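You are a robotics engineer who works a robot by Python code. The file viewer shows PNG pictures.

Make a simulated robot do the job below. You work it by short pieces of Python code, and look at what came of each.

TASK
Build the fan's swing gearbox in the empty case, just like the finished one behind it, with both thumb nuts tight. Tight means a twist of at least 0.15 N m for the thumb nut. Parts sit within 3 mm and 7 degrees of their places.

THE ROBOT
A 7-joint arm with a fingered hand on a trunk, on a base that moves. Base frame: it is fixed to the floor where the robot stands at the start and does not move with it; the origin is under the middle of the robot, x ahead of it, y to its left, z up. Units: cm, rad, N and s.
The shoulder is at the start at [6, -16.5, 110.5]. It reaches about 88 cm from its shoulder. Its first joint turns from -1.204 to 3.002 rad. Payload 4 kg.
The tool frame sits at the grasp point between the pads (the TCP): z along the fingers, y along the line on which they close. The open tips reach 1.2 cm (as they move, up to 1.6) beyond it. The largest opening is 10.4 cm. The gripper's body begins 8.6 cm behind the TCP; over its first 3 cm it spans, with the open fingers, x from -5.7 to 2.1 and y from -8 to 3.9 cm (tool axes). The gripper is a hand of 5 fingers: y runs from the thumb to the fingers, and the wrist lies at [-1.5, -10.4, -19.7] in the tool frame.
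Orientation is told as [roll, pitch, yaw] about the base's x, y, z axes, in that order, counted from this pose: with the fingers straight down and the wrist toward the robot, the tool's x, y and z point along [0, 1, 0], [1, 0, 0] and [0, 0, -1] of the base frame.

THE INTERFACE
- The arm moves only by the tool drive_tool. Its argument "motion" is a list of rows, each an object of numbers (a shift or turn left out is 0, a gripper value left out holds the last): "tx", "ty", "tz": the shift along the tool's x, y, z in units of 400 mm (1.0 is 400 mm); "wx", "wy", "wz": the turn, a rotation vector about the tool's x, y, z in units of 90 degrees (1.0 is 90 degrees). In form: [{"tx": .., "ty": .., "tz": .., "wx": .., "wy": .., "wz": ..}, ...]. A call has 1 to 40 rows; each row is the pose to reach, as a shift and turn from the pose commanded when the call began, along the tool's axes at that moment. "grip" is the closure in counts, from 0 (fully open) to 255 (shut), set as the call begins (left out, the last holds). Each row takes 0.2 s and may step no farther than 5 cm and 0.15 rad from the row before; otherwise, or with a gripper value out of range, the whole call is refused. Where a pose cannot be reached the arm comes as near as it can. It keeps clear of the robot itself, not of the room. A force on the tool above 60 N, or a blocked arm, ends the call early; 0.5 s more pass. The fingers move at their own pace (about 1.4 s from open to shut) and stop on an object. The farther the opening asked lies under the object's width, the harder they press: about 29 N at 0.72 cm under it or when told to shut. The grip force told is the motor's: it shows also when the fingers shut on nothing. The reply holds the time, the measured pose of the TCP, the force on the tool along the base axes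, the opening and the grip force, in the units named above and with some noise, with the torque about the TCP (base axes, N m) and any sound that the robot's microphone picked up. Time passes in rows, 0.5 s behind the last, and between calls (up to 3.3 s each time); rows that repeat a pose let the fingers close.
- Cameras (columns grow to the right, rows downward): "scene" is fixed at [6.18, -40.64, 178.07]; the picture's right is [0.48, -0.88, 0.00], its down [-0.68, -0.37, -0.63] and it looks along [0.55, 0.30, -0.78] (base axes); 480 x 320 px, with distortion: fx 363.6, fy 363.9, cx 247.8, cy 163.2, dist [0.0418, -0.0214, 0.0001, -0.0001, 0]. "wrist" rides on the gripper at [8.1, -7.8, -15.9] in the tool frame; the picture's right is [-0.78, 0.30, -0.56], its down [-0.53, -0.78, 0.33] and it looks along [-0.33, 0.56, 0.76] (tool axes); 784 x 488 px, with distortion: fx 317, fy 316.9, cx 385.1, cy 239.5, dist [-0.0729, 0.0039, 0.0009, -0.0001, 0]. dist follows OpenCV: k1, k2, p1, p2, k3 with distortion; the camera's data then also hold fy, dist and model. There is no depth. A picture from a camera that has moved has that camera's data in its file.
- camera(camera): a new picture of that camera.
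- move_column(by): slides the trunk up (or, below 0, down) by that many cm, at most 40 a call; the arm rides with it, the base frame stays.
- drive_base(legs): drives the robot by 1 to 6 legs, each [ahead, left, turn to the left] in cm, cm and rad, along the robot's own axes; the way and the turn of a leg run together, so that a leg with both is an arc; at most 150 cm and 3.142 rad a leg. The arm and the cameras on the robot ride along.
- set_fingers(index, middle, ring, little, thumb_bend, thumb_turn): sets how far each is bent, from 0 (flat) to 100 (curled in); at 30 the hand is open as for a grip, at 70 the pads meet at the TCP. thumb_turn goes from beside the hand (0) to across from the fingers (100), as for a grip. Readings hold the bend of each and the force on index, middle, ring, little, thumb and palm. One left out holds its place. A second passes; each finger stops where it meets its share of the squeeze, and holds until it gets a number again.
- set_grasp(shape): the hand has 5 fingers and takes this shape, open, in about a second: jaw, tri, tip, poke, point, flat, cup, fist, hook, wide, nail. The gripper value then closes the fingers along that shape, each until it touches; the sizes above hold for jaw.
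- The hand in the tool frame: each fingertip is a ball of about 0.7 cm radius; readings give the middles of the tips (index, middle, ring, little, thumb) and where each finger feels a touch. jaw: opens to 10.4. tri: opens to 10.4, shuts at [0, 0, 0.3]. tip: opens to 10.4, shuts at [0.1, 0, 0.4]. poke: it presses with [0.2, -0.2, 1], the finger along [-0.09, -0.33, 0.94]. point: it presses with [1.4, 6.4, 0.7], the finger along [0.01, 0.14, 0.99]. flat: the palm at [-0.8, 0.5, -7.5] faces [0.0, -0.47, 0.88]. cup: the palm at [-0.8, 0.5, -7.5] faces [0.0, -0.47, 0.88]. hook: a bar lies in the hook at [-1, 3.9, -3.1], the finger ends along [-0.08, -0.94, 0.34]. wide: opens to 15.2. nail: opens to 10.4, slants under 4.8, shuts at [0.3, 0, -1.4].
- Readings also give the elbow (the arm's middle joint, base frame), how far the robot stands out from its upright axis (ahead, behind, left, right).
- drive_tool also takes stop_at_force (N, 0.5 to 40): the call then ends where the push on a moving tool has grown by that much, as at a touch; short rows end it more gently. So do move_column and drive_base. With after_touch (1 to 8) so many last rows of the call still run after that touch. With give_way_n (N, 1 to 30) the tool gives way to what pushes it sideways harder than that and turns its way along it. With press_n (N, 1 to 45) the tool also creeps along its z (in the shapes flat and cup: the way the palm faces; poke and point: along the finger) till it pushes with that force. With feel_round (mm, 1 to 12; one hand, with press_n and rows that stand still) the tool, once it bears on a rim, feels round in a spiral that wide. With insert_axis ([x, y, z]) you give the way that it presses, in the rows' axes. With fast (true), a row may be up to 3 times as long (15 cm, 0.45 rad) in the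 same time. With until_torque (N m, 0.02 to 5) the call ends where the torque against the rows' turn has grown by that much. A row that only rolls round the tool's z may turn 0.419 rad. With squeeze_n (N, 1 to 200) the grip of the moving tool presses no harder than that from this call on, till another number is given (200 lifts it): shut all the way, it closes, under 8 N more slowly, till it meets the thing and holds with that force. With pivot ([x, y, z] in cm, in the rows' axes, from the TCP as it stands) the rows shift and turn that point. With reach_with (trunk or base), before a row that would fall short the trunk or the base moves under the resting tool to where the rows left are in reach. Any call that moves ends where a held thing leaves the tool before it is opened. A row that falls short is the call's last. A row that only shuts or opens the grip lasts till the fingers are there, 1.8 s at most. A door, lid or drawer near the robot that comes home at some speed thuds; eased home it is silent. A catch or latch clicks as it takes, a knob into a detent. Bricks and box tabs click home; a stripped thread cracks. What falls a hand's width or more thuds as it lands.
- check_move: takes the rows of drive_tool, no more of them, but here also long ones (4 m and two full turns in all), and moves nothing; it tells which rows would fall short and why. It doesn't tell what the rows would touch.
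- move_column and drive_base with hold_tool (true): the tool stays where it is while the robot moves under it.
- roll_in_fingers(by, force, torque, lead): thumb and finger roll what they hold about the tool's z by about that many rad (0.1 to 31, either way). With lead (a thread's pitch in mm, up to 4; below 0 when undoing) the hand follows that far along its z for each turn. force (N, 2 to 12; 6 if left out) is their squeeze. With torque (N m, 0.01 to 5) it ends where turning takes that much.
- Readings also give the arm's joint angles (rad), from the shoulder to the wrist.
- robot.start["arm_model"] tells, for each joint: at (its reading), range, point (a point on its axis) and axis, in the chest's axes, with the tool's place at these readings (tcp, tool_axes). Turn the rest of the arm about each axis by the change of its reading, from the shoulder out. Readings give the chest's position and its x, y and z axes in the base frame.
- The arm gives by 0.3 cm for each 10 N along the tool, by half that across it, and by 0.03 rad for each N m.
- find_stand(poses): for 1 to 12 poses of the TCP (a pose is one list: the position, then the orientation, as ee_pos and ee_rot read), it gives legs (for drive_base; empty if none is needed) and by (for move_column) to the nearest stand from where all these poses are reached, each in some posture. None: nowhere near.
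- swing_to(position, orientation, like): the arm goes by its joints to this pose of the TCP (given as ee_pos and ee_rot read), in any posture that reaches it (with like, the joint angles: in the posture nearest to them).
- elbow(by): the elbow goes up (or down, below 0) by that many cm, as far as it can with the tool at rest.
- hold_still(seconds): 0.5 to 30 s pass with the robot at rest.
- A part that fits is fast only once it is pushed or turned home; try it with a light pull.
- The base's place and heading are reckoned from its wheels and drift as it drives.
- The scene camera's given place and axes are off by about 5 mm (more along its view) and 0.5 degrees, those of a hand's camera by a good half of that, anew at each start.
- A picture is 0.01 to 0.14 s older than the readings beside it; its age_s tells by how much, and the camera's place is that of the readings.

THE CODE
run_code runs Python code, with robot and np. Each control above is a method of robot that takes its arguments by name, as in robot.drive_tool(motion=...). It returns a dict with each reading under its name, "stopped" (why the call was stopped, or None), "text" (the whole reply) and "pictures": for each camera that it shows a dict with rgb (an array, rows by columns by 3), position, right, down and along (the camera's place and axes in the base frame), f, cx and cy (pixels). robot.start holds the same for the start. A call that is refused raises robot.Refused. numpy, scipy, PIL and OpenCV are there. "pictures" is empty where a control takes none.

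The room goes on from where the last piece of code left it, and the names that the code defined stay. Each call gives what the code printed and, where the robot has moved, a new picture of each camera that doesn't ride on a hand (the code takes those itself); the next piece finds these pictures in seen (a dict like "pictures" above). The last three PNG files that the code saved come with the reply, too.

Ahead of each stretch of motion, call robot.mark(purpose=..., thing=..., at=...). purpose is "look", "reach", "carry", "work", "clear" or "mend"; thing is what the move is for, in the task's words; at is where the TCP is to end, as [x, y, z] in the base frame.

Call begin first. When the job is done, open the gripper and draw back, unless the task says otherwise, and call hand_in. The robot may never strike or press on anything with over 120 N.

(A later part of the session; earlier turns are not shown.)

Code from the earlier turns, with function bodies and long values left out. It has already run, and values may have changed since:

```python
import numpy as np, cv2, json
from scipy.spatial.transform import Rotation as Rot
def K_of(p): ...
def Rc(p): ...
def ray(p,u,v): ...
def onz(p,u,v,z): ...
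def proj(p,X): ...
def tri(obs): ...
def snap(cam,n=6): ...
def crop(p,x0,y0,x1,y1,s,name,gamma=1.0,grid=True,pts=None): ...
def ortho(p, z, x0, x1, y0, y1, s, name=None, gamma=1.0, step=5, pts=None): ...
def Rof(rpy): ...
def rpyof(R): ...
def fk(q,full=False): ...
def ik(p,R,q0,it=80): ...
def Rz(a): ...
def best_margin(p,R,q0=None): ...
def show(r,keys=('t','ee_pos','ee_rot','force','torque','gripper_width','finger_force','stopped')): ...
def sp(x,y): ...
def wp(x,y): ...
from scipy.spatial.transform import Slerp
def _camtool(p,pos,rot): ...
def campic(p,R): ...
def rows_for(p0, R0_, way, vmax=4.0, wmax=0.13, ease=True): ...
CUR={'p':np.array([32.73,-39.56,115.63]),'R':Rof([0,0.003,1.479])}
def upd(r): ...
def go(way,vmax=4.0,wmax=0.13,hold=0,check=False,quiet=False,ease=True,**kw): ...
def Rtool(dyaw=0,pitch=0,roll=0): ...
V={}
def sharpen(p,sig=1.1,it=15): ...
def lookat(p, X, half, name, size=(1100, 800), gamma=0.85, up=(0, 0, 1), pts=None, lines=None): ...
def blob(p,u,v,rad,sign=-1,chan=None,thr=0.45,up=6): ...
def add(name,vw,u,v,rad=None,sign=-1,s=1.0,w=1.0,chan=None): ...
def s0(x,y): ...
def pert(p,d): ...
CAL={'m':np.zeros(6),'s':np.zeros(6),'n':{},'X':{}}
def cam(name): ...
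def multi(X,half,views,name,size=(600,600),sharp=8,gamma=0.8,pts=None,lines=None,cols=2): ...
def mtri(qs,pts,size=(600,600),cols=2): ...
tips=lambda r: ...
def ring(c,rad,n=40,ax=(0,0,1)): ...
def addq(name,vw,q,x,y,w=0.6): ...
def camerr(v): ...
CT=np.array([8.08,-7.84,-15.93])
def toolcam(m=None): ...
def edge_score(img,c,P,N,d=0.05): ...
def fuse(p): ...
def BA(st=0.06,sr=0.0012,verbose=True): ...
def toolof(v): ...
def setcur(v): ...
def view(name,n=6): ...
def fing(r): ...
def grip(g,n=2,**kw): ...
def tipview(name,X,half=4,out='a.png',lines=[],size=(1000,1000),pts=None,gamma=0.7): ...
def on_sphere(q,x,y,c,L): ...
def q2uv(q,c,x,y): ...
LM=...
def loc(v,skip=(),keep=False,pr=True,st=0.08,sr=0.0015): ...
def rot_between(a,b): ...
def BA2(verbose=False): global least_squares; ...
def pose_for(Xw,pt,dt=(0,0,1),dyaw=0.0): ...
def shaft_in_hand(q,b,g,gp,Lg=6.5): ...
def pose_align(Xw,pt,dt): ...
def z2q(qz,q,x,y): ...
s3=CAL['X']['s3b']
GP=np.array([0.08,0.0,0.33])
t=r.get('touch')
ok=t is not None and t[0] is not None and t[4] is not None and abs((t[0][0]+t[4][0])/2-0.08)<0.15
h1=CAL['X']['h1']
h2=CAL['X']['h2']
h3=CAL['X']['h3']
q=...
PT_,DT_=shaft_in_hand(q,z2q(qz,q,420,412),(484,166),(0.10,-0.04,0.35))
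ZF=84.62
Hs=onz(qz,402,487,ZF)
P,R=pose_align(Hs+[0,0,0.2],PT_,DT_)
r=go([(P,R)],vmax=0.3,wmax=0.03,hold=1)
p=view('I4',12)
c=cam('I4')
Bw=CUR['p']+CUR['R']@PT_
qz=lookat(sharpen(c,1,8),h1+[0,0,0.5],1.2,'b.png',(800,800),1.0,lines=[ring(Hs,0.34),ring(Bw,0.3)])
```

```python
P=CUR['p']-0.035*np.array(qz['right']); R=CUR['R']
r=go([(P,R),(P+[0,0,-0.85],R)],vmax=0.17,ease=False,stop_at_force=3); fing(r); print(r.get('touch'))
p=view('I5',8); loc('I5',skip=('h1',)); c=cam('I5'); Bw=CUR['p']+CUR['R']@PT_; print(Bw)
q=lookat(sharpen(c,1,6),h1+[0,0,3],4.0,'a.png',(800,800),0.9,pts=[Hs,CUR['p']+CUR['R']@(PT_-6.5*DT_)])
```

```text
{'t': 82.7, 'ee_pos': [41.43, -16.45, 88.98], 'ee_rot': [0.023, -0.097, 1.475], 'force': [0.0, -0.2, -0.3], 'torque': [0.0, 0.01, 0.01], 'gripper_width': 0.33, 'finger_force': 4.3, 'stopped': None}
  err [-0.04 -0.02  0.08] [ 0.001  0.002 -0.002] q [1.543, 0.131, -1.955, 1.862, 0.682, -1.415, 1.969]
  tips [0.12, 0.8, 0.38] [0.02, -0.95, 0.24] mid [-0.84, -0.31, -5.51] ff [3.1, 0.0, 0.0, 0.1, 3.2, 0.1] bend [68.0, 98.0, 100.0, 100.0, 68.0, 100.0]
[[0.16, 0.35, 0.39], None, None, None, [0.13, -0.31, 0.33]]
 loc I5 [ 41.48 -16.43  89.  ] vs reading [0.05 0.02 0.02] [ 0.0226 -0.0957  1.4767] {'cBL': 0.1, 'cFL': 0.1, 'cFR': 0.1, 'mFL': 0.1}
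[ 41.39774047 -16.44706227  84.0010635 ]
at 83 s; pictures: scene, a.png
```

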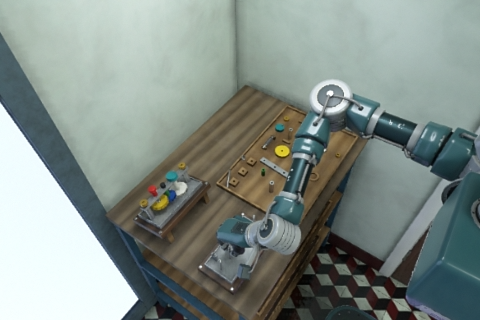

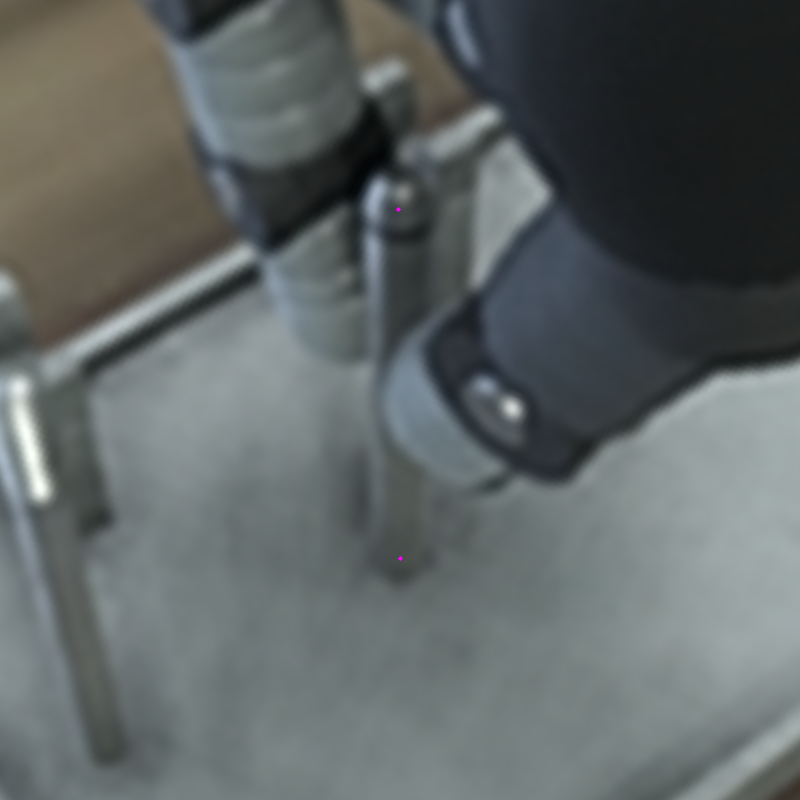

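```python
r=go([(CUR['p']+[0,0,-0.14],CUR['R'])],quiet=True)
robot.mark(purpose='clear',thing='the third shaft',at=[45,-15,96])
r=grip(210,1)
r=go([(CUR['p']+[0,0,3.4],CUR['R']),(CUR['p']+[4,1.5,7.5],Rtool(0.1,-0.08))],vmax=2.4)
p=view('I6',8); loc('I6',skip=('h1',),keep=True); c=cam('I6')
lookat(sharpen(c,1,6),h2+[0,0,3],7.0,'a.png',(1100,800),0.9,pts=[h+[0,0,z] for z in(0,5.75) for h in(h1,h2)])
def chest():
    r=CUR['r']; return np.array(r['chest position']),np.array(r['chest axes']).T
def ikw(P,R,q0=None):
    cp,cR=chest(); return best_margin(cR.T@(np.array(P)-cp),cR.T@R,np.array(CUR['r']['joint angles']) if q0 is None else q0)
def Ry(a): return Rot.from_euler('y',a).as_matrix()
def Rx(a): return Rot.from_euler('x',a).as_matrix()
# tilt th>0 about tool y: tool +x side goes down
for th in(-0.7,-0.55):
    R=Rz(np.radians(116))@Rof([0,-0.12,0])@Ry(-th); print('pick',th,np.round(R[:,0],2),np.round(R[:,2],2),ikw([66.9,-1.4,84.2],R))
for dy in(0,0.4,0.8,1.2,1.6):
    R=Rtool(dy)@Ry(-0.8); print('place',dy,np.round(R[:,0],2),np.round(R[:,2],2),ikw([48.4,-17.3,90],R))
```

```text
{'t': 84.7, 'ee_pos': [41.49, -16.43, 88.86], 'ee_rot': [0.023, -0.095, 1.479], 'force': [-0.5, 0.9, -0.7], 'torque': [0.0, 0.0, -0.01], 'gripper_width': 1.8, 'finger_force': 0.0, 'stopped': None}
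  tips [0.14, 1.69, 0.35] [-0.06, -1.59, 0.12] mid [-0.98, -0.4, -4.9] ff [0.1, 0.0, 0.1, 0.0, 0.0, 0.0] bend [62.0, 94.0, 95.0, 98.0, 62.0, 100.0]
{'t': 86.3, 'ee_pos': [45.58, -14.97, 96.29], 'ee_rot': [0.001, -0.077, 1.587], 'force': [-0.8, 0.0, 0.2], 'torque': [0.02, 0.01, 0.01], 'gripper_width': 1.8, 'finger_force': 0.1, 'stopped': None}
  err [ 0.09 -0.04 -0.06] [-0.003  0.001  0.007] q [1.677, 0.302, -1.873, 1.962, 0.813, -1.335, 1.738]
 loc I6 [ 45.52 -14.92  96.35] vs reading [-0.06  0.05  0.06] [ 0.0008 -0.0769  1.5849] {'cBL': 0.1, 'cFL': 0.1, 'cFR': 0.1, 'mFL': 0.1, 'h3': 0.2, 'b2': 0.0, 'b3': 0.1, 'spA': 0.8}
pick -0.7 [-0.65 -0.4   0.64] [-0.62 -0.2  -0.76] (np.float64(0.677958106960429), array([ 1.1973743 ,  0.55175222, -1.6614524 ,  0.71286811, -0.39473605,  0.90160165,  2.30193883]))
pick -0.55 [-0.74 -0.43  0.52] [-0.51 -0.14 -0.85] (np.float64(0.6516125551448324), array([ 1.27178163,  0.62310896, -1.76754756,  0.91879164, -0.4688614 ,  0.69397321,  2.35035744]))
place 0 [-0.69  0.06 -0.72] [ 0.71 -0.07 -0.7 ] (np.float64(0.20009982419754402), array([ 1.62246942, -0.19067937, -2.13870487,  1.53538382,  1.07314387, -1.80703018,  1.5122427 ]))
place 0.4 [-0.66 -0.21 -0.72] [ 0.68  0.22 -0.7 ] (np.float64(0.27983736273554616), array([ 1.59758506, -0.04408791, -2.11345721,  1.80504332,  0.73341146, -1.72729264,  1.33943477]))
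place 0.8 [-0.53 -0.45 -0.72] [ 0.54  0.47 -0.7 ] (np.float64(0.4367340886075757), array([ 0.44865553,  0.15818245, -1.04360235,  2.01405129, -0.36132753, -1.57039591, -0.07089462]))
place 1.2 [-0.31 -0.62 -0.72] [ 0.32  0.64 -0.7 ] (np.float64(0.3841935583513787), array([ 0.81497117,  0.49919428, -1.36919901,  2.12907644,  0.04479011, -1.26095789,  0.08387677]))
place 1.6 [-0.04 -0.7  -0.72] [ 0.04  0.72 -0.7 ] (np.float64(0.3921471660503433), array([ 0.82765986,  0.67006281, -1.30909614,  2.12112283,  0.39576964, -0.8334476 , -0.33805287]))
at 86 s; pictures: scene, a.png
```

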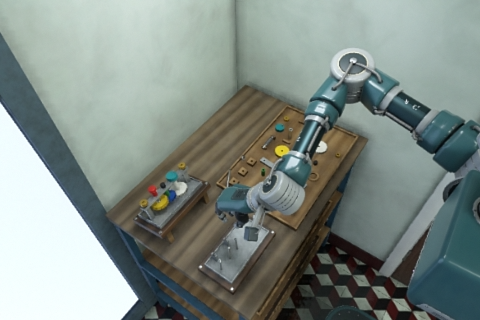

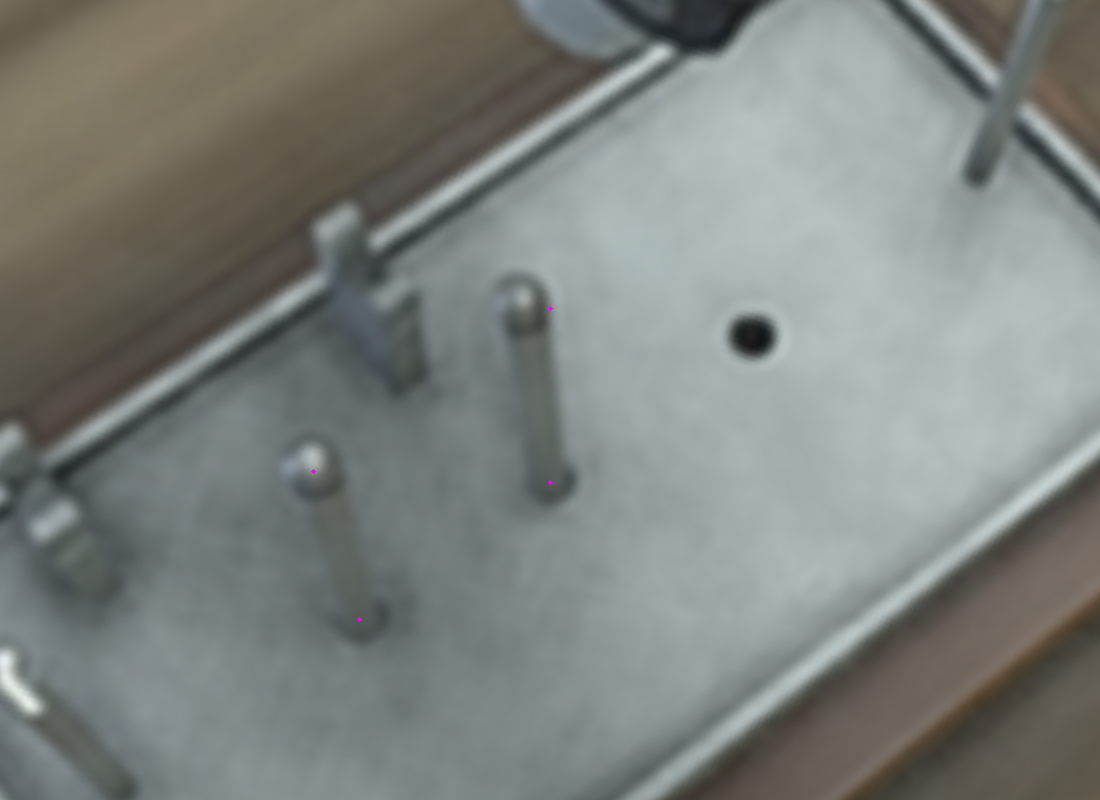

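```python
Nf=np.array([61.86,-3.83,83.23]); az=np.radians(26)
u=np.array([np.cos(az)*0.994,np.sin(az)*0.994,0.11]); u/=np.linalg.norm(u)
PC_=Nf+5.6*u; print(PC_)
def pickR(th,inc):
    y=np.array([-np.sin(az),np.cos(az),0]); n=np.cross(u,y); y=y*np.cos(inc)+n*np.sin(inc)   # index side higher
    x=-u; z=np.cross(x,y); return np.stack([x,y,z],1)@Ry(th)
for th in(0.6,0.7):
    RP=pickR(th,0.10); print(np.round(RP,2).T, 'rod in tool',np.round(RP.T@-u,2))
    Pp=PC_-RP@GP; up=np.array([0,0,1.])
    for dy in(0.2,0.5,0.8):
        Rpl=Rtool(dy)@Ry(-np.arccos((RP.T@-u)[2]))
        way=[(Pp+[-6,-5,13],RP),(Pp+3*up,RP),(Pp,RP),(Pp+10*up,RP),(np.array([50,-18,98]),Rpl),(np.array([48.4,-17.3,89.5]),Rpl)]
        rows=rows_for(CUR['p'],CUR['R'],way,9,0.25,False); c=robot.check_move(motion=rows); print(th,dy,len(rows),c['text'][:400])
```

```text
[66.86270701 -1.39001676 83.84595812]
[[-0.77 -0.44  0.47]
 [-0.45  0.89  0.1 ]
 [-0.46 -0.13 -0.88]] rod in tool [ 0.83 -0.    0.56]
0.6 0.2 13 every row is in reach
fingertips at the last pose, as now bent (base frame): [[48.5, -15.6, 89.2], [45.1, -18.0, 92.9], [45.3, -18.3, 94.7], [45.5, -18.5, 96.0], [48.7, -18.8, 89.4]]
0.6 0.5 13 every row is in reach
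fingertips at the last pose, as now bent (base frame): [[48.0, -15.6, 89.2], [45.4, -19.0, 92.9], [45.7, -19.2, 94.7], [46.0, -19.3, 96.0], [49.2, -18.7, 89.4]]
0.6 0.8 13 every row is in reach
fingertips at the last pose, as now bent (base frame): [[47.5, -15.8, 89.2], [46.1, -19.8, 92.9], [46.4, -19.9, 94.7], [46.7, -19.9, 96.0], [49.5, -18.4, 89.4]]
[[-0.72 -0.42  0.55]
 [-0.45  0.89  0.1 ]
 [-0.53 -0.18 -0.83]] rod in tool [ 0.76 -0.    0.64]
0.7 0.2 13 every row is in reach
fingertips at the last pose, as now bent (base frame): [[48.4, -15.6, 89.1], [45.4, -18.0, 93.2], [45.8, -18.3, 95.0], [46.1, -18.4, 96.3], [48.7, -18.8, 89.3]]
0.7 0.5 13 every row is in reach
fingertips at the last pose, as now bent (base frame): [[47.9, -15.6, 89.1], [45.8, -18.8, 93.2], [46.2, -19.0, 95.0], [46.6, -19.1, 96.3], [49.2, -18.7, 89.3]]
0.7 0.8 13 every row is in reach
fingertips at the last pose, as now bent (base frame): [[47.5, -15.8, 89.1], [46.3, -19.5, 93.2], [46.8, -19.6, 95.0], [47.2, -19.5, 96.3], [49.5, -18.4, 89.3]]
at 86 s; pictures: scene
```

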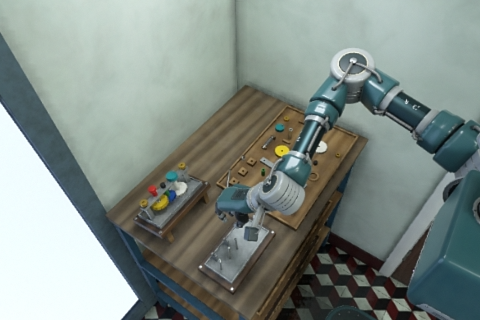

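```python
def frame_map(a_t,b_t,a_w,b_w):
    def F(a,b):
        a=np.array(a,float)/np.linalg.norm(a); b=np.array(b,float)-a*(a@b); b/=np.linalg.norm(b); return np.stack([a,b,np.cross(a,b)],1)
    return F(a_w,b_w)@F(a_t,b_t).T
YL=np.array([0.04,1,0.085]); YL/=np.linalg.norm(YL)
def pickR2(th,inc,u):
    y=np.cross([0,0,1],u); y/=np.linalg.norm(y); n=np.cross(u,y); y=y*np.cos(inc)+n*np.sin(inc)
    return frame_map(YL,[np.cos(th),0,np.sin(th)],y,-u)
RP=pickR2(0.65,0.17,u); Pp=PC_-RP@GP; print(np.round(rpyof(RP),2),Pp)
for n,t in dict(little=(-4.3,3,-4.3),ring=(-2.7,3,-3.0),palm=(-5.8,0,-8),wrist=(-1.5,-10.4,-19.7),cam=CT).items(): print(n,np.round(Pp+RP@np.array(t),1))
robot.mark(purpose='mend',thing='the fallen shaft',at=np.round(Pp,1).tolist())
r=go([(Pp+[-5,-4,12],RP),(Pp+[0,0,6],RP),(Pp+[0,0,3],RP)],vmax=3.0,wmax=0.11,grip=208); fing(r)
p=view('J1',10); 
for n,v in {'s1b':(0.36,-1),'s2b':(0.36,-1),'s3b':(0.36,-1)}.items(): LM[n]=v
LM.pop('h1'); LM.pop('spA')
loc('J1',keep=True); c=cam('J1'); T=CUR['p']+p['tips']@CUR['R'].T
q=lookat(sharpen(c,1,6),[66,-2.5,84.5],5.5,'a.png',(1200,900),0.7,pts=[Nf,[68.29,-1.23,83.9],[61.55,0.04,83.54]],lines=[ring(t,0.7,40,t-c['position']) for t in T[[0,4]]])
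crop(p,0,0,784,488,1.5,'b.png',grid=False)
```

```text
[ 0.55 -0.22  1.96] [67.10549252 -1.3460186  84.07923769]
little [71.6  3.3 86.1]
ring [69.7  2.6 85.8]
palm [75.9  1.4 87.8]
wrist [83.1 -9.5 97.4]
cam [ 72.9 -11.5  99.7]
{'t': 89.4, 'ee_pos': [67.24, -1.26, 87.1], 'ee_rot': [0.552, -0.224, 1.96], 'force': [0.2, -0.5, -0.6], 'torque': [0.0, -0.02, 0.0], 'gripper_width': 1.85, 'finger_force': 0.1, 'stopped': None}
  err [0.13 0.09 0.02] [ 0.003  0.001 -0.004] q [1.105, 0.73, -1.386, 1.107, 2.299, -0.632, -0.599]
  tips [0.05, 1.59, 0.38] [-0.03, -1.81, 0.29] mid [-0.97, -0.45, -4.68] ff [0.0, 0.0, 0.1, 0.0, 0.0, 0.1] bend [62.0, 93.0, 95.0, 96.0, 62.0, 100.0]
 loc J1 [67.13 -1.34 87.13] vs reading [-0.11 -0.08  0.03] [ 0.5519 -0.2238  1.9614] {'cBR': 0.8, 'cBL': 0.3, 's1b': 0.3, 's3b': 0.3}
at 89 s; pictures: scene, a.png, b.png
```

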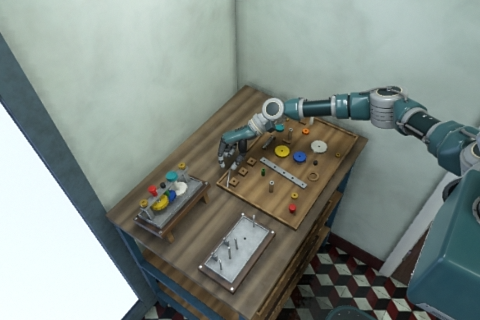

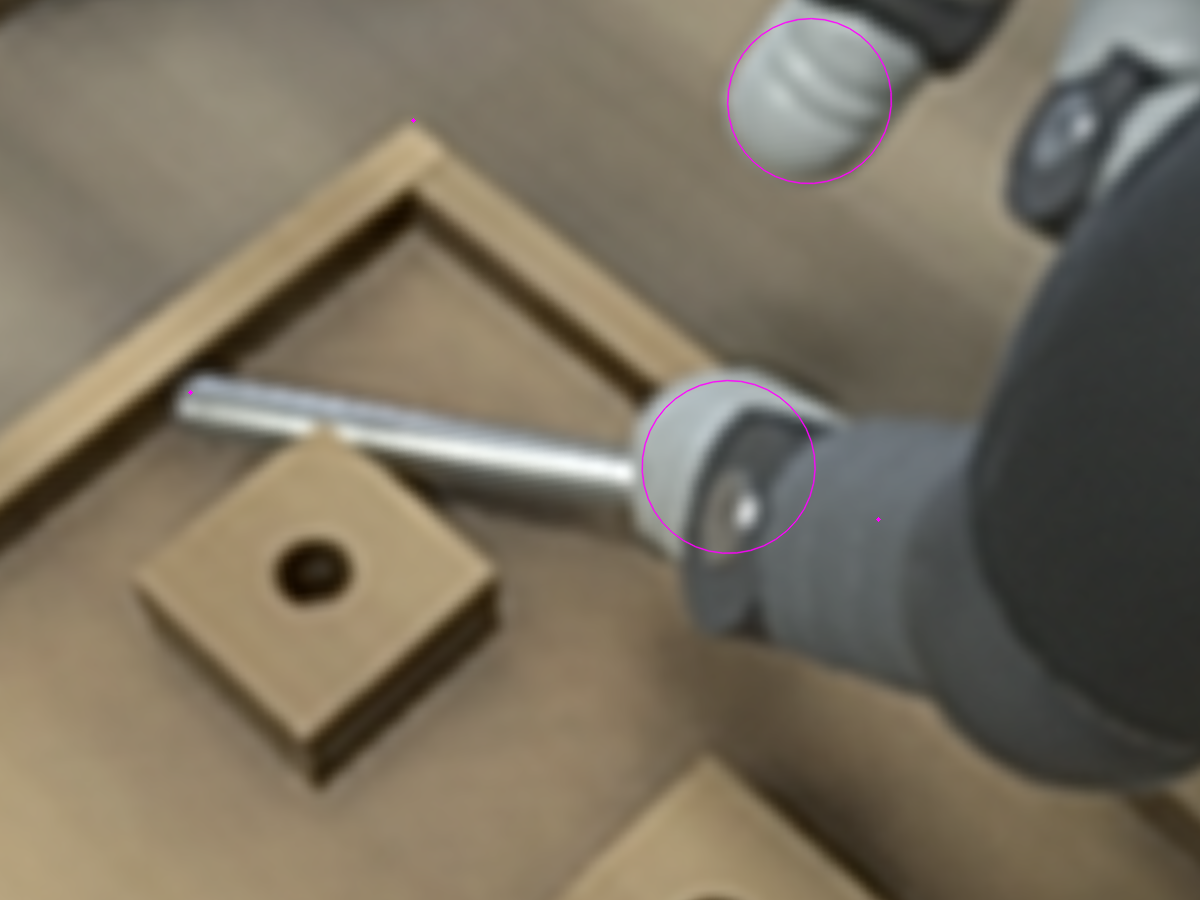

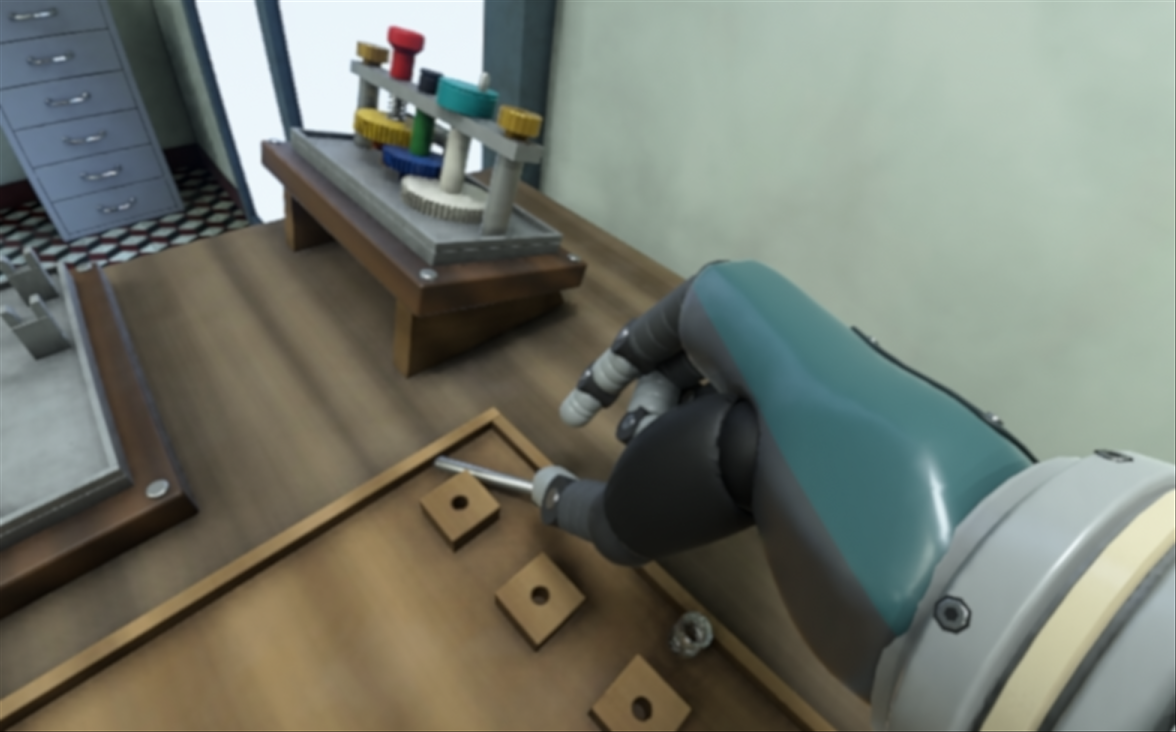

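```python
az=np.radians(24.5); u=np.array([np.cos(az),np.sin(az),0.105]); u/=np.linalg.norm(u); PC_=Nf+5.5*u
RP=pickR2(0.65,0.12,u); Pp=PC_+[0,0,0.08]-RP@GP; print(PC_,Pp)
r=go([(Pp+[0,0,0.9],RP)],vmax=1.2,grip=220,quiet=True); fing(r)
r=go([(Pp,RP)],vmax=0.15,ease=False,stop_at_force=1.8); fing(r); print(r.get('touch'))
p=view('J2',10); loc('J2'); c=cam('J2'); T=CUR['p']+p['tips']@CUR['R'].T; print(T[[0,4]])
q=lookat(sharpen(c,1,6),[66.5,-2,84],4,'a.png',(1200,900),0.7,pts=[Nf,[68.29,-1.23,83.9],PC_],lines=[ring(t,0.6,40,t-c['position']) for t in T[[0,4]]])
```

```text
[66.83742415 -1.56165713 83.80434262] [67.07787124 -1.51419    84.11935765]
  tips [0.13, 1.12, 0.23] [0.01, -1.31, 0.23] mid [-0.87, -0.27, -5.0] ff [0.0, 0.0, 0.0, 0.0, 0.0, 0.1] bend [68.0, 94.0, 96.0, 97.0, 64.0, 100.0]
{'t': 92.3, 'ee_pos': [67.16, -1.44, 84.45], 'ee_rot': [0.554, -0.175, 1.933], 'force': [0.6, 0.5, 1.0], 'torque': [-0.04, -0.02, 0.04], 'gripper_width': 1.57, 'finger_force': 0.0, 'stopped': "stopped in row 6: the force on the tool changed by as much as was asked; the commanded pose now lies on the row's line, as far along as the tool got"}
  err [0.08 0.07 0.33] [0.004 0.001 0.001] q [1.089, 0.702, -1.426, 1.065, 2.307, -0.609, -0.588]
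  tips [-0.05, 1.44, 0.48] [-0.02, -1.31, 0.26] mid [-0.93, -0.41, -4.78] ff [0.2, 0.0, 0.0, 0.0, 0.6, 0.1] bend [64.0, 93.0, 95.0, 96.0, 64.0, 100.0]
[None, None, None, None, [-0.56, -1.64, 1.03]]
 loc J2 [67.07 -1.67 84.33] vs reading [-0.09 -0.23 -0.12] [ 0.5559 -0.1743  1.932 ] {'cBR': 0.1, 'mFR': 0.6, 's1b': 0.1, 's3b': 0.0}
[[66.3486407  -0.34393334 84.15300234]
 [67.40296049 -2.87836759 83.87577902]]
at 92 s; pictures: scene, a.png
```

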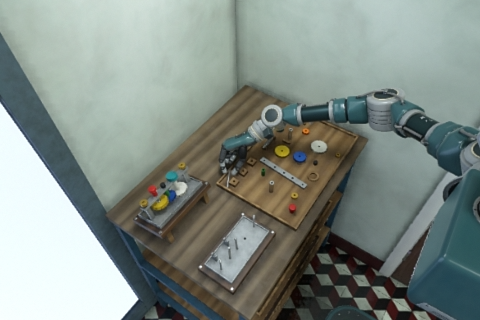

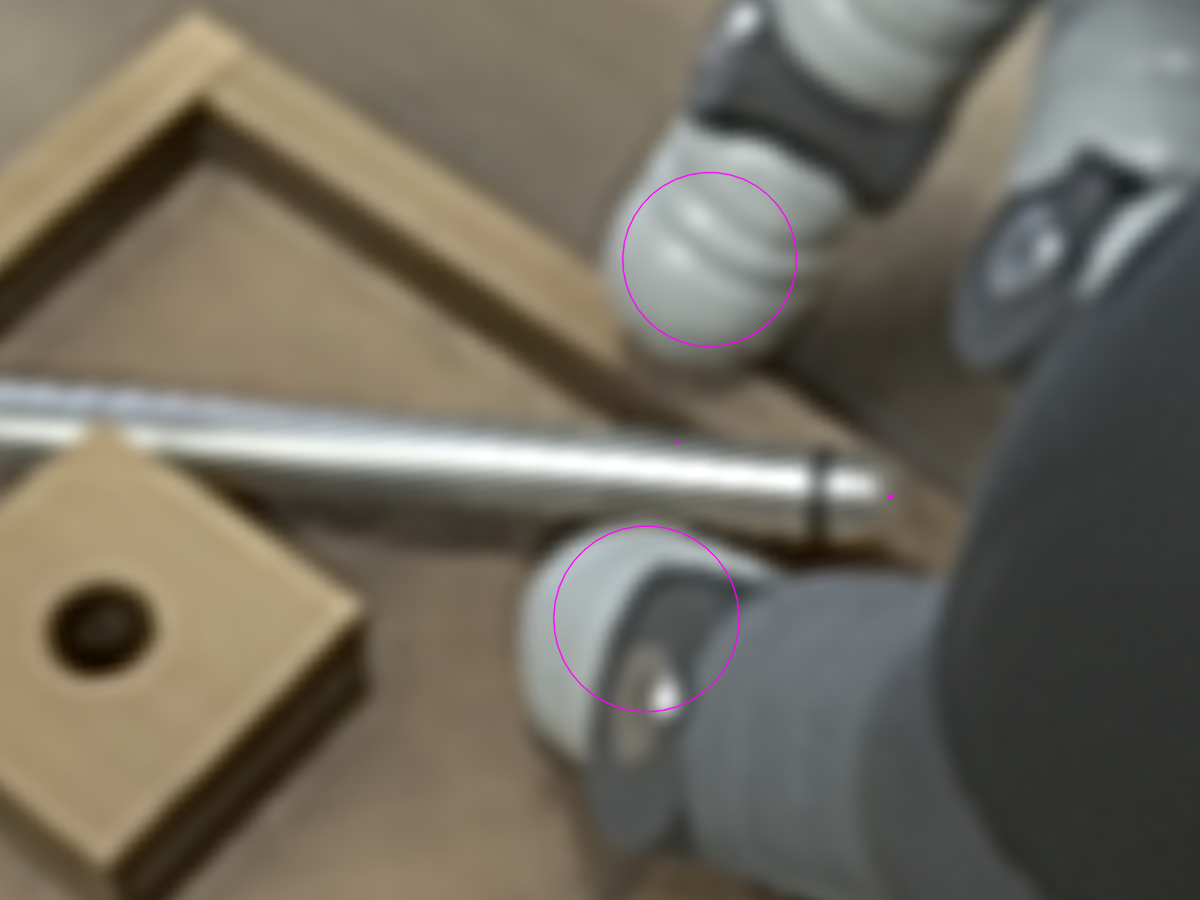

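```python
tgt=np.array([66.62,-1.05,83.93]); u=(tgt-[0,0,0.08]-Nf); u/=np.linalg.norm(u)
RP=pickR2(0.65,0.10,u); Pp=tgt-RP@GP; print(Pp-CUR['p'],np.degrees(np.arctan2(u[1],u[0])))
r=go([(Pp+[0,0,0.06],RP),(Pp,RP)],vmax=0.15,wmax=0.03,ease=False); fing(r); print(r.get('touch'))
p=view('J3',8); loc('J3'); c=cam('J3'); T=CUR['p']+p['tips']@CUR['R'].T; print(T[[0,4]])
q=lookat(sharpen(c,1,6),[66.5,-2,84],4,'a.png',(1000,750),0.7,pts=[Nf,tgt],lines=[ring(t,0.6,40,t-c['position']) for t in T[[0,4]]])
```

```text
[-0.22295013  0.69065584 -0.1629794 ] 30.286364441827725
{'t': 93.7, 'ee_pos': [66.84, -0.99, 84.21], 'ee_rot': [0.549, -0.148, 2.032], 'force': [1.3, -2.7, 4.3], 'torque': [-0.1, -0.03, 0.0], 'gripper_width': 1.57, 'finger_force': 0.2, 'stopped': None}
  err [-0.01 -0.01  0.04] [-0.005  0.002  0.   ] q [1.11, 0.616, -1.398, 0.902, 2.318, -0.773, -0.681]
  tips [-0.05, 1.44, 0.48] [0.11, -1.62, 0.28] mid [-0.93, -0.41, -4.78] ff [0.0, 0.0, 0.0, 0.1, 4.7, 0.0] bend [64.0, 93.0, 95.0, 96.0, 64.0, 100.0]
[None, None, None, None, [-0.51, -1.81, 1.2]]
 loc J3 [66.83 -0.98 84.33] vs reading [-0.01  0.01  0.12] [ 0.5466 -0.1488  2.0379] {'cBL': 0.1, 's1b': 0.0}
[[65.97245959  0.26015902 84.10827603]
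 [67.32302951 -2.49013913 83.90573966]]
at 94 s; pictures: scene, a.png
```

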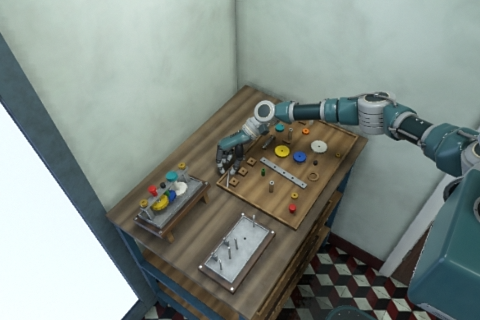

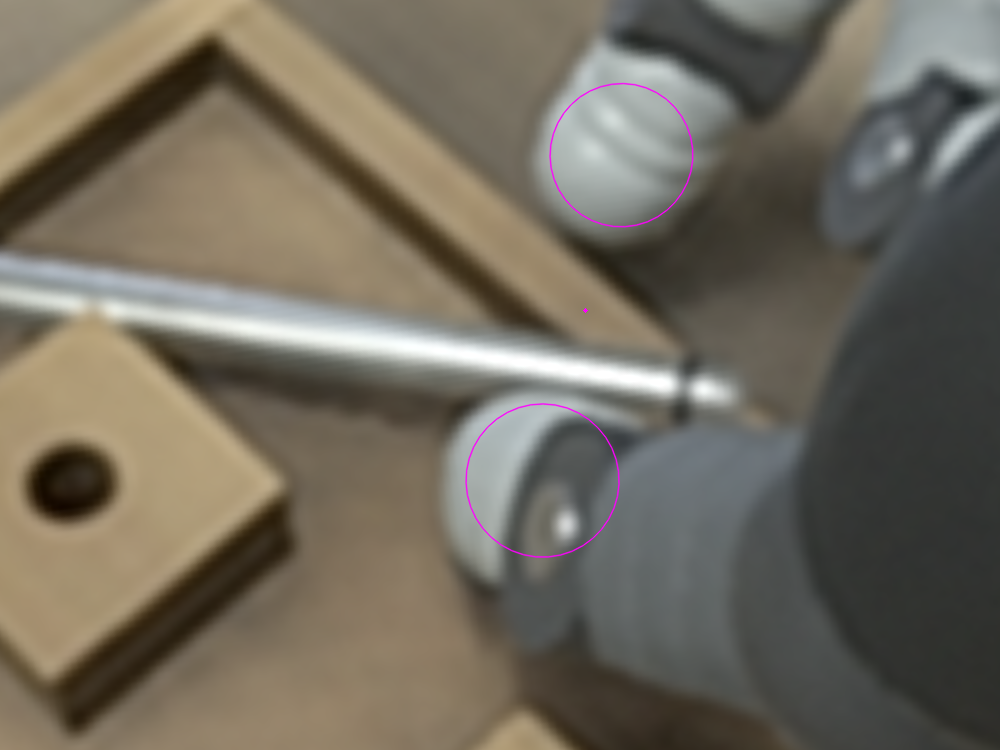

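```python
r=go([(CUR['p']+[0.04,-0.08,0.08],CUR['R'])],hold=4,grip=244,squeeze_n=4); fing(r); print(r.get('touch'),r.get('mean force'))
p=view('J4',8); loc('J4'); c=cam('J4'); T=CUR['p']+p['tips']@CUR['R'].T; print(T[[0,4]])
q=lookat(sharpen(c,1,6),[66.0,-2,84],4.5,'a.png',(1100,750),0.7,pts=[Nf,tgt],lines=[ring(t,0.6,40,t-c['position']) for t in T[[0,4]]])
```

```text
{'t': 95.0, 'ee_pos': [66.94, -0.89, 84.18], 'ee_rot': [0.549, -0.152, 2.031], 'force': [-1.0, 1.0, 1.4], 'torque': [0.02, 0.03, 0.0], 'gripper_width': 0.64, 'finger_force': 2.8, 'stopped': None}
  err [ 0.07  0.17 -0.23] [ 0.002  0.003 -0.007] q [1.107, 0.621, -1.398, 0.915, 2.318, -0.766, -0.679]
  tips [0.1, 1.0, 0.38] [0.02, -0.89, 0.25] mid [-0.83, -0.26, -5.26] ff [2.8, 0.1, 0.1, 0.1, 1.4, 0.0] bend [68.0, 97.0, 98.0, 99.0, 68.0, 100.0]
[[0.0, 0.61, 0.59], None, None, None, [0.03, -0.17, 0.35]] [-0.05, 0.5, 1.32]
 loc J4 [66.79 -1.   84.21] vs reading [-0.15 -0.11  0.03] [ 0.5502 -0.1505  2.0316] {'cBR': 0.6, 'cBL': 0.2, 'mFR': 1.0, 's1b': 0.1}
[[66.08240453 -0.2090488  84.09426679]
 [67.03988401 -1.83150314 83.87915062]]
at 95 s; pictures: scene, a.png
```

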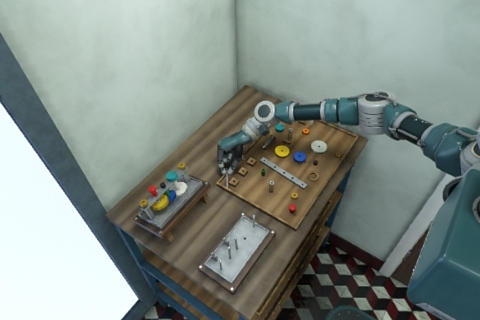

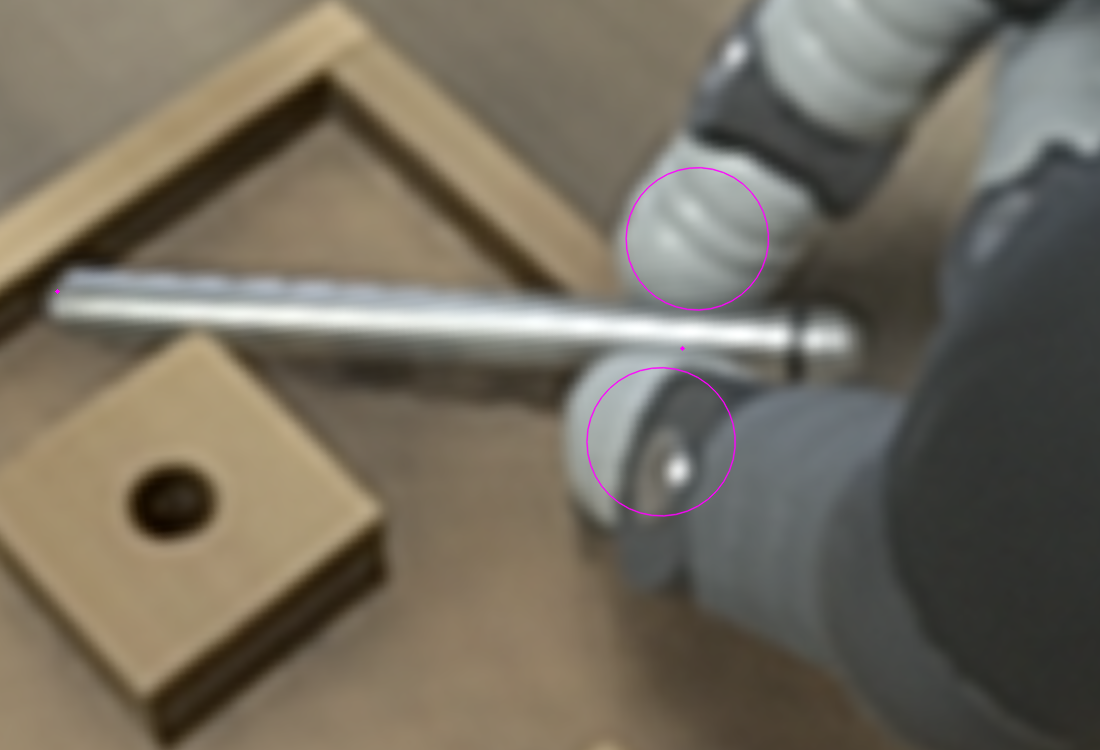

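```python
r=grip(255,2,squeeze_n=4); print(r.get('touch'))
r=go([(CUR['p']+[0.2,0.15,0.8],CUR['R'])],vmax=0.3,hold=1); fing(r); print(r.get('touch'),r.get('mean force'))
p=view('J5',8); loc('J5'); c=cam('J5'); T=CUR['p']+p['tips']@CUR['R'].T; print(T[[0,4]])
q=lookat(sharpen(c,1,6),[65.5,-2,84.5],4.5,'a.png',(1100,750),0.7,pts=[CUR['p']+CUR['R']@GP],lines=[ring(t,0.6,40,t-c['position']) for t in T[[0,4]]])
```

```text
{'t': 95.6, 'ee_pos': [66.95, -0.9, 84.18], 'ee_rot': [0.549, -0.15, 2.031], 'force': [-0.5, 1.4, 1.4], 'torque': [0.0, 0.0, 0.02], 'gripper_width': 0.64, 'finger_force': 3.3, 'stopped': None}
  tips [0.1, 1.0, 0.38] [0.02, -0.89, 0.25] mid [-0.83, -0.26, -5.26] ff [2.8, 0.1, 0.0, 0.0, 1.3, 0.1] bend [68.0, 97.0, 98.0, 99.0, 68.0, 100.0]
[[0.05, 0.66, 0.58], None, None, None, [0.1, -0.21, 0.3]]
{'t': 96.8, 'ee_pos': [67.17, -0.75, 84.9], 'ee_rot': [0.549, -0.15, 2.031], 'force': [-0.1, -0.4, -1.1], 'torque': [-0.04, 0.01, 0.02], 'gripper_width': 0.65, 'finger_force': 2.5, 'stopped': None}
  err [ 0.18  0.1  -0.11] [ 0.    -0.001 -0.001] q [1.119, 0.63, -1.396, 0.922, 2.309, -0.777, -0.665]
  tips [0.03, 0.94, 0.42] [0.02, -0.89, 0.25] mid [-0.83, -0.26, -5.26] ff [1.6, 0.0, 0.1, 0.0, 1.6, 0.0] bend [68.0, 97.0, 98.0, 99.0, 68.0, 100.0]
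[[0.09, 0.44, 0.29], None, None, None, [0.11, -0.16, 0.33]] None
 loc J5 [67.1  -0.89 84.97] vs reading [-0.07 -0.14  0.07] [ 0.5501 -0.1479  2.0308] {'cBR': 0.3, 'cBL': 0.1, 'mFR': 0.8, 's1b': 0.1}
[[66.44254078 -0.12151084 84.77144781]
 [67.34250727 -1.71859666 84.6400051 ]]
at 97 s; pictures: scene, a.png
```

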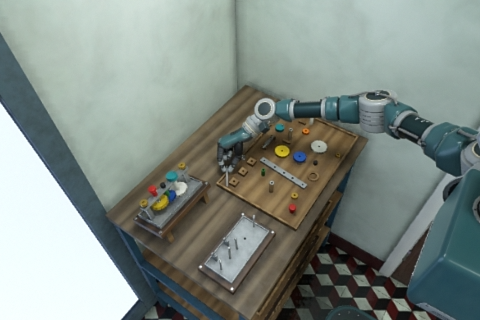

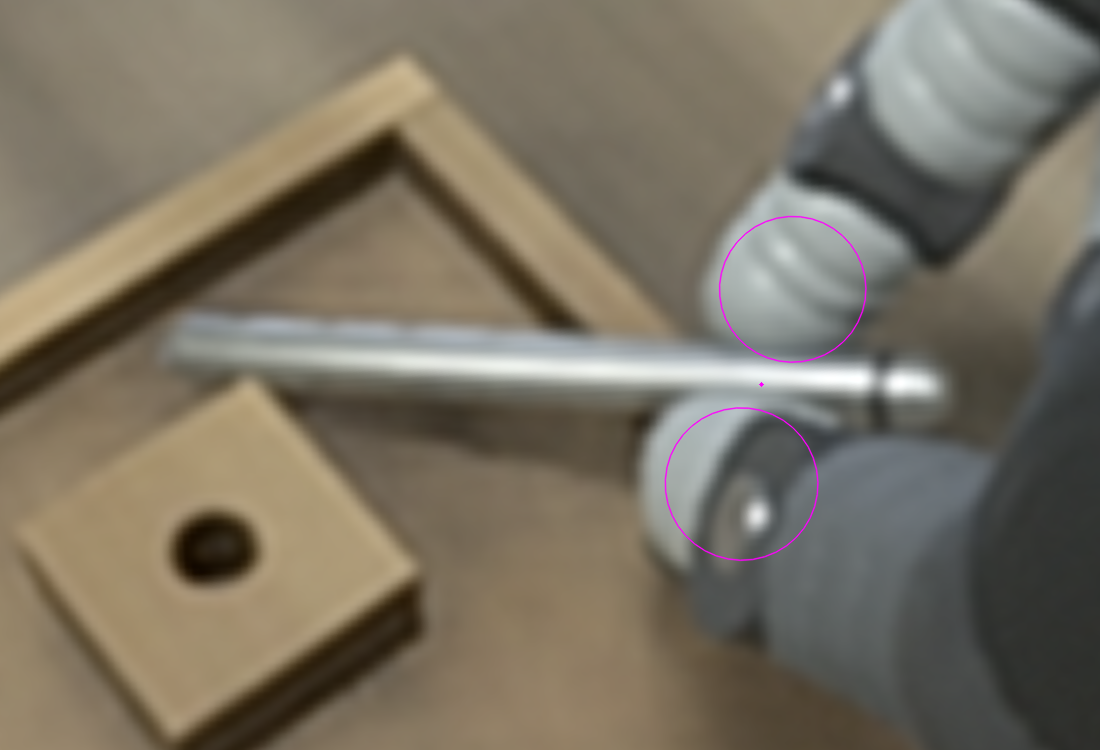

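```python
p=view('J6',8); loc('J6'); c=cam('J6')
q=lookat(sharpen(c,1,6),[65.5,-2,84.5],4.5,'a.png',(1100,750),0.7,pts=[CUR['p']+CUR['R']@GP])
V['S5']=snap('scene',12)
qs5=lookat(sharpen(cam('S5'),0.7,6),[65.5,-2,84.5],6,'b.png',(900,700),0.8,pts=[CUR['p']+CUR['R']@GP])
```

```text
loc J6 [67.1  -0.89 84.97] vs reading [-0.07 -0.14  0.07] [ 0.5501 -0.1478  2.0308] {'cBR': 0.3, 'cBL': 0.1, 'mFR': 0.8, 's1b': 0.0}
at 97 s; pictures: a.png, b.png
```

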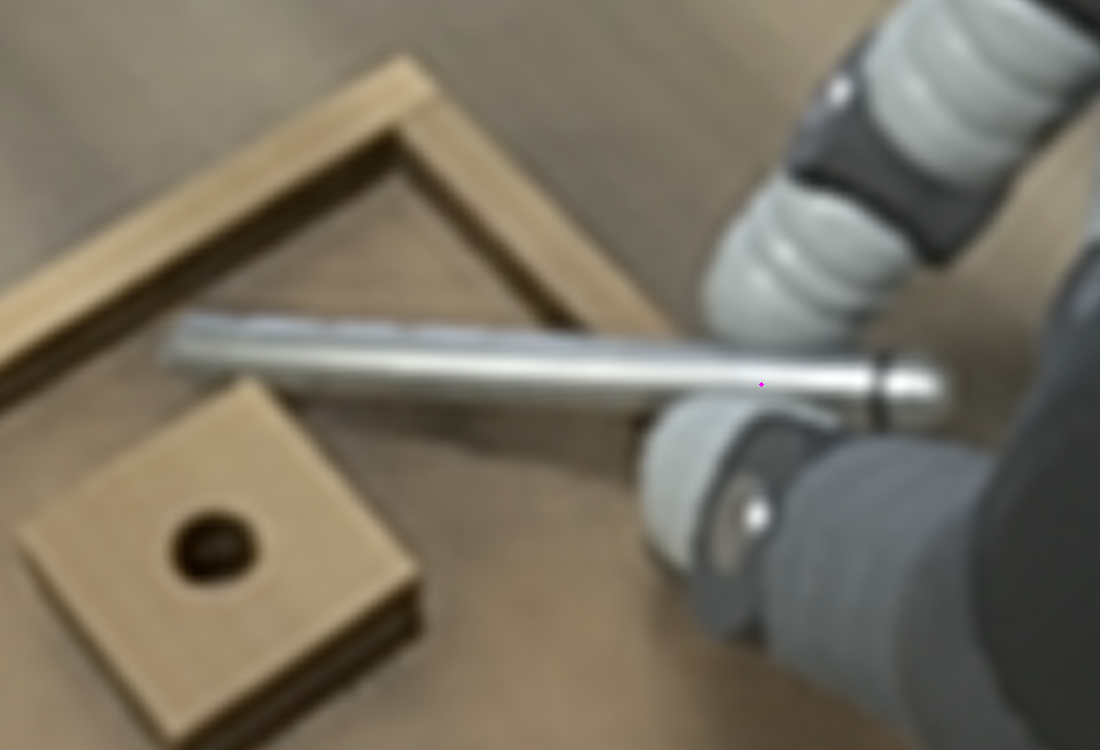

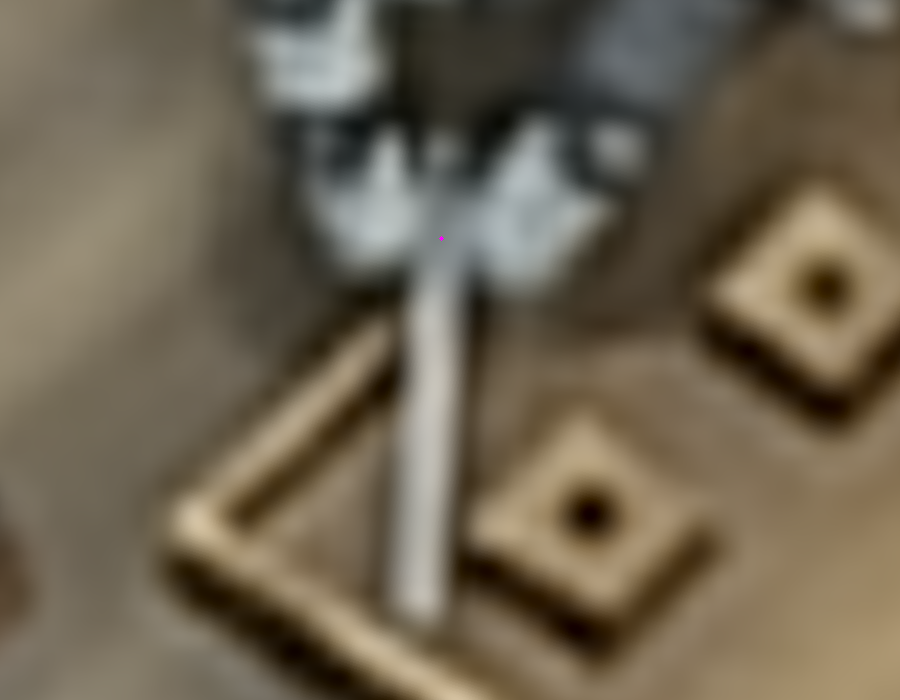

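```python
print(tri([(q,172,340),(qs5,420,614)]), CUR['p']+CUR['R']@np.array([0.1,0.14,0.31]))
PT_,DT_=shaft_in_hand(q,(172,340),(881,391),(0.1,0.14,0.31))
```

```text
(array([62.35593423, -3.57494012, 83.34714592]), [array([ 0.4, -0.5]), array([0.3, 0.2])]) [66.79991344 -0.84898145 84.7819523 ]
res [-1.7  2.1  1.7  0. ] bottom [62.23 -3.51 83.14] axis [-0.838 -0.466 -0.284] grip->bottom 5.53 tool [ 3.77 -0.46  4.41] [ 0.673 -0.088  0.735]
at 97 s; pictures: none, as the robot has not moved
```

```python
foot=np.array([62.3,-3.54,82.95]); hdir=np.array([0.875,0.484,0]); way=[]
R_a=CUR['R']; R_b=Rz(2.0)@Rof([0,-0.08,0]); sl=Slerp([0,1],Rot.from_matrix([R_a,R_b])); gp=np.array([0.1,0.14,0.31])
for k,el in enumerate(np.radians([30,45,60,75,88])):
    f=(k+1)/5; R=sl(min(1,f*1.25)).as_matrix()
    X=foot+hdir*(5.55*np.cos(el)+1.3*f)+np.array([0,0,5.6*np.sin(el)+0.3*np.cos(el)+0.15*f])
    way.append((X-R@gp,R))
r=go(way,vmax=0.7,wmax=0.07); fing(r); print(r.get('touch'))
p=view('J7',8); loc('J7'); c=cam('J7')
q=lookat(sharpen(c,1,6),CUR['p']+[0,0,-2.5],4.5,'a.png',(1000,1000),0.7,pts=[CUR['p']+CUR['R']@gp,CUR['p']+CUR['R']@gp-[0,0,5.53]])
```

```text
{'t': 99.6, 'ee_pos': [63.9, -2.79, 88.97], 'ee_rot': [-0.007, -0.083, 2.005], 'force': [0.0, 0.1, -0.2], 'torque': [0.0, 0.02, -0.01], 'gripper_width': 0.65, 'finger_force': 2.7, 'stopped': None}
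  err [ 0.13  0.13 -0.03] [ 0.006 -0.005  0.004] q [1.607, 0.649, -2.068, 1.525, 1.091, -0.456, 0.731]
  tips [0.03, 0.94, 0.42] [0.02, -0.89, 0.25] mid [-0.83, -0.26, -5.26] ff [1.6, 0.0, 0.0, 0.0, 1.6, 0.0] bend [68.0, 97.0, 98.0, 99.0, 68.0, 100.0]
[[0.09, 0.37, 0.31], None, None, None, [0.15, -0.18, 0.31]]
 loc J7 [63.73 -2.86 89.02] vs reading [-0.17 -0.07  0.05] [-0.0075 -0.0828  2.0034] {'cBR': 0.0, 'mFR': 0.1, 's1b': 0.0, 's3b': 0.0}
at 100 s; pictures: scene, a.png
```

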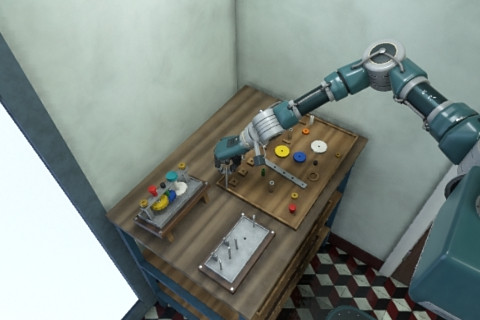

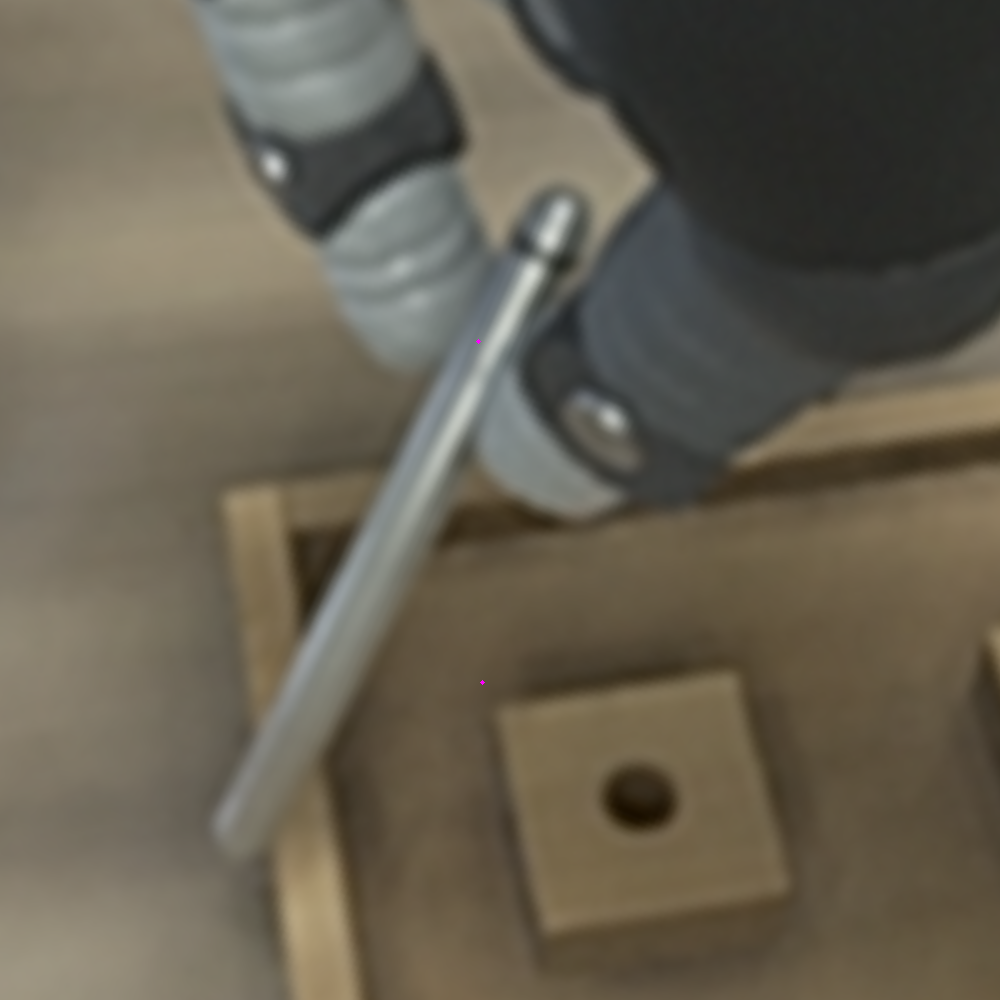

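```python
PT_,DT_=shaft_in_hand(q,(243,831),(549,237),(0.11,0.1,0.31))
Rpl=Rtool(0.5); Rpl=rot_between(Rpl@DT_,[0,0,-1])@Rpl; print(np.round(rpyof(Rpl),2))
H3=np.array([h3[0],h3[1],ZF]); P=H3+[0,0,0.9]-Rpl@PT_
print('cam',P+Rpl@CT,'wrist',P+Rpl@np.array([-1.5,-10.4,-19.7]))
way=[(CUR['p']+[0,-2,4],CUR['R']),(P+[7,2,8],Rpl),(P+[0.5,0,6.5],Rpl),(P+[0,0,3],Rpl),(P,Rpl)]
c=go(way,vmax=2.5,wmax=0.1,check=True)
```

```text
res [-1.8  1.5  0.7 -0. ] bottom [60.81 -4.27 84.32] axis [-0.526 -0.263 -0.809] grip->bottom 5.39 tool [ 3.27 -0.44  4.65] [ 0.593 -0.085  0.801]
[-0.64 -0.08  2.01]
cam [ 37.37441432 -31.83628994  98.51260873] wrist [ 43.7070414  -32.50914965 106.99718262]
15 every row is in reach
fingertips at the last pose, as now bent (base frame): [[48.1, -16.5, 91.0], [46.4, -19.0, 96.0], [47.4, -19.1, 97.5], [48.0, -19.0, 98.7], [48.7, -18.1, 91.0]]
at 100 s; pictures: scene
```

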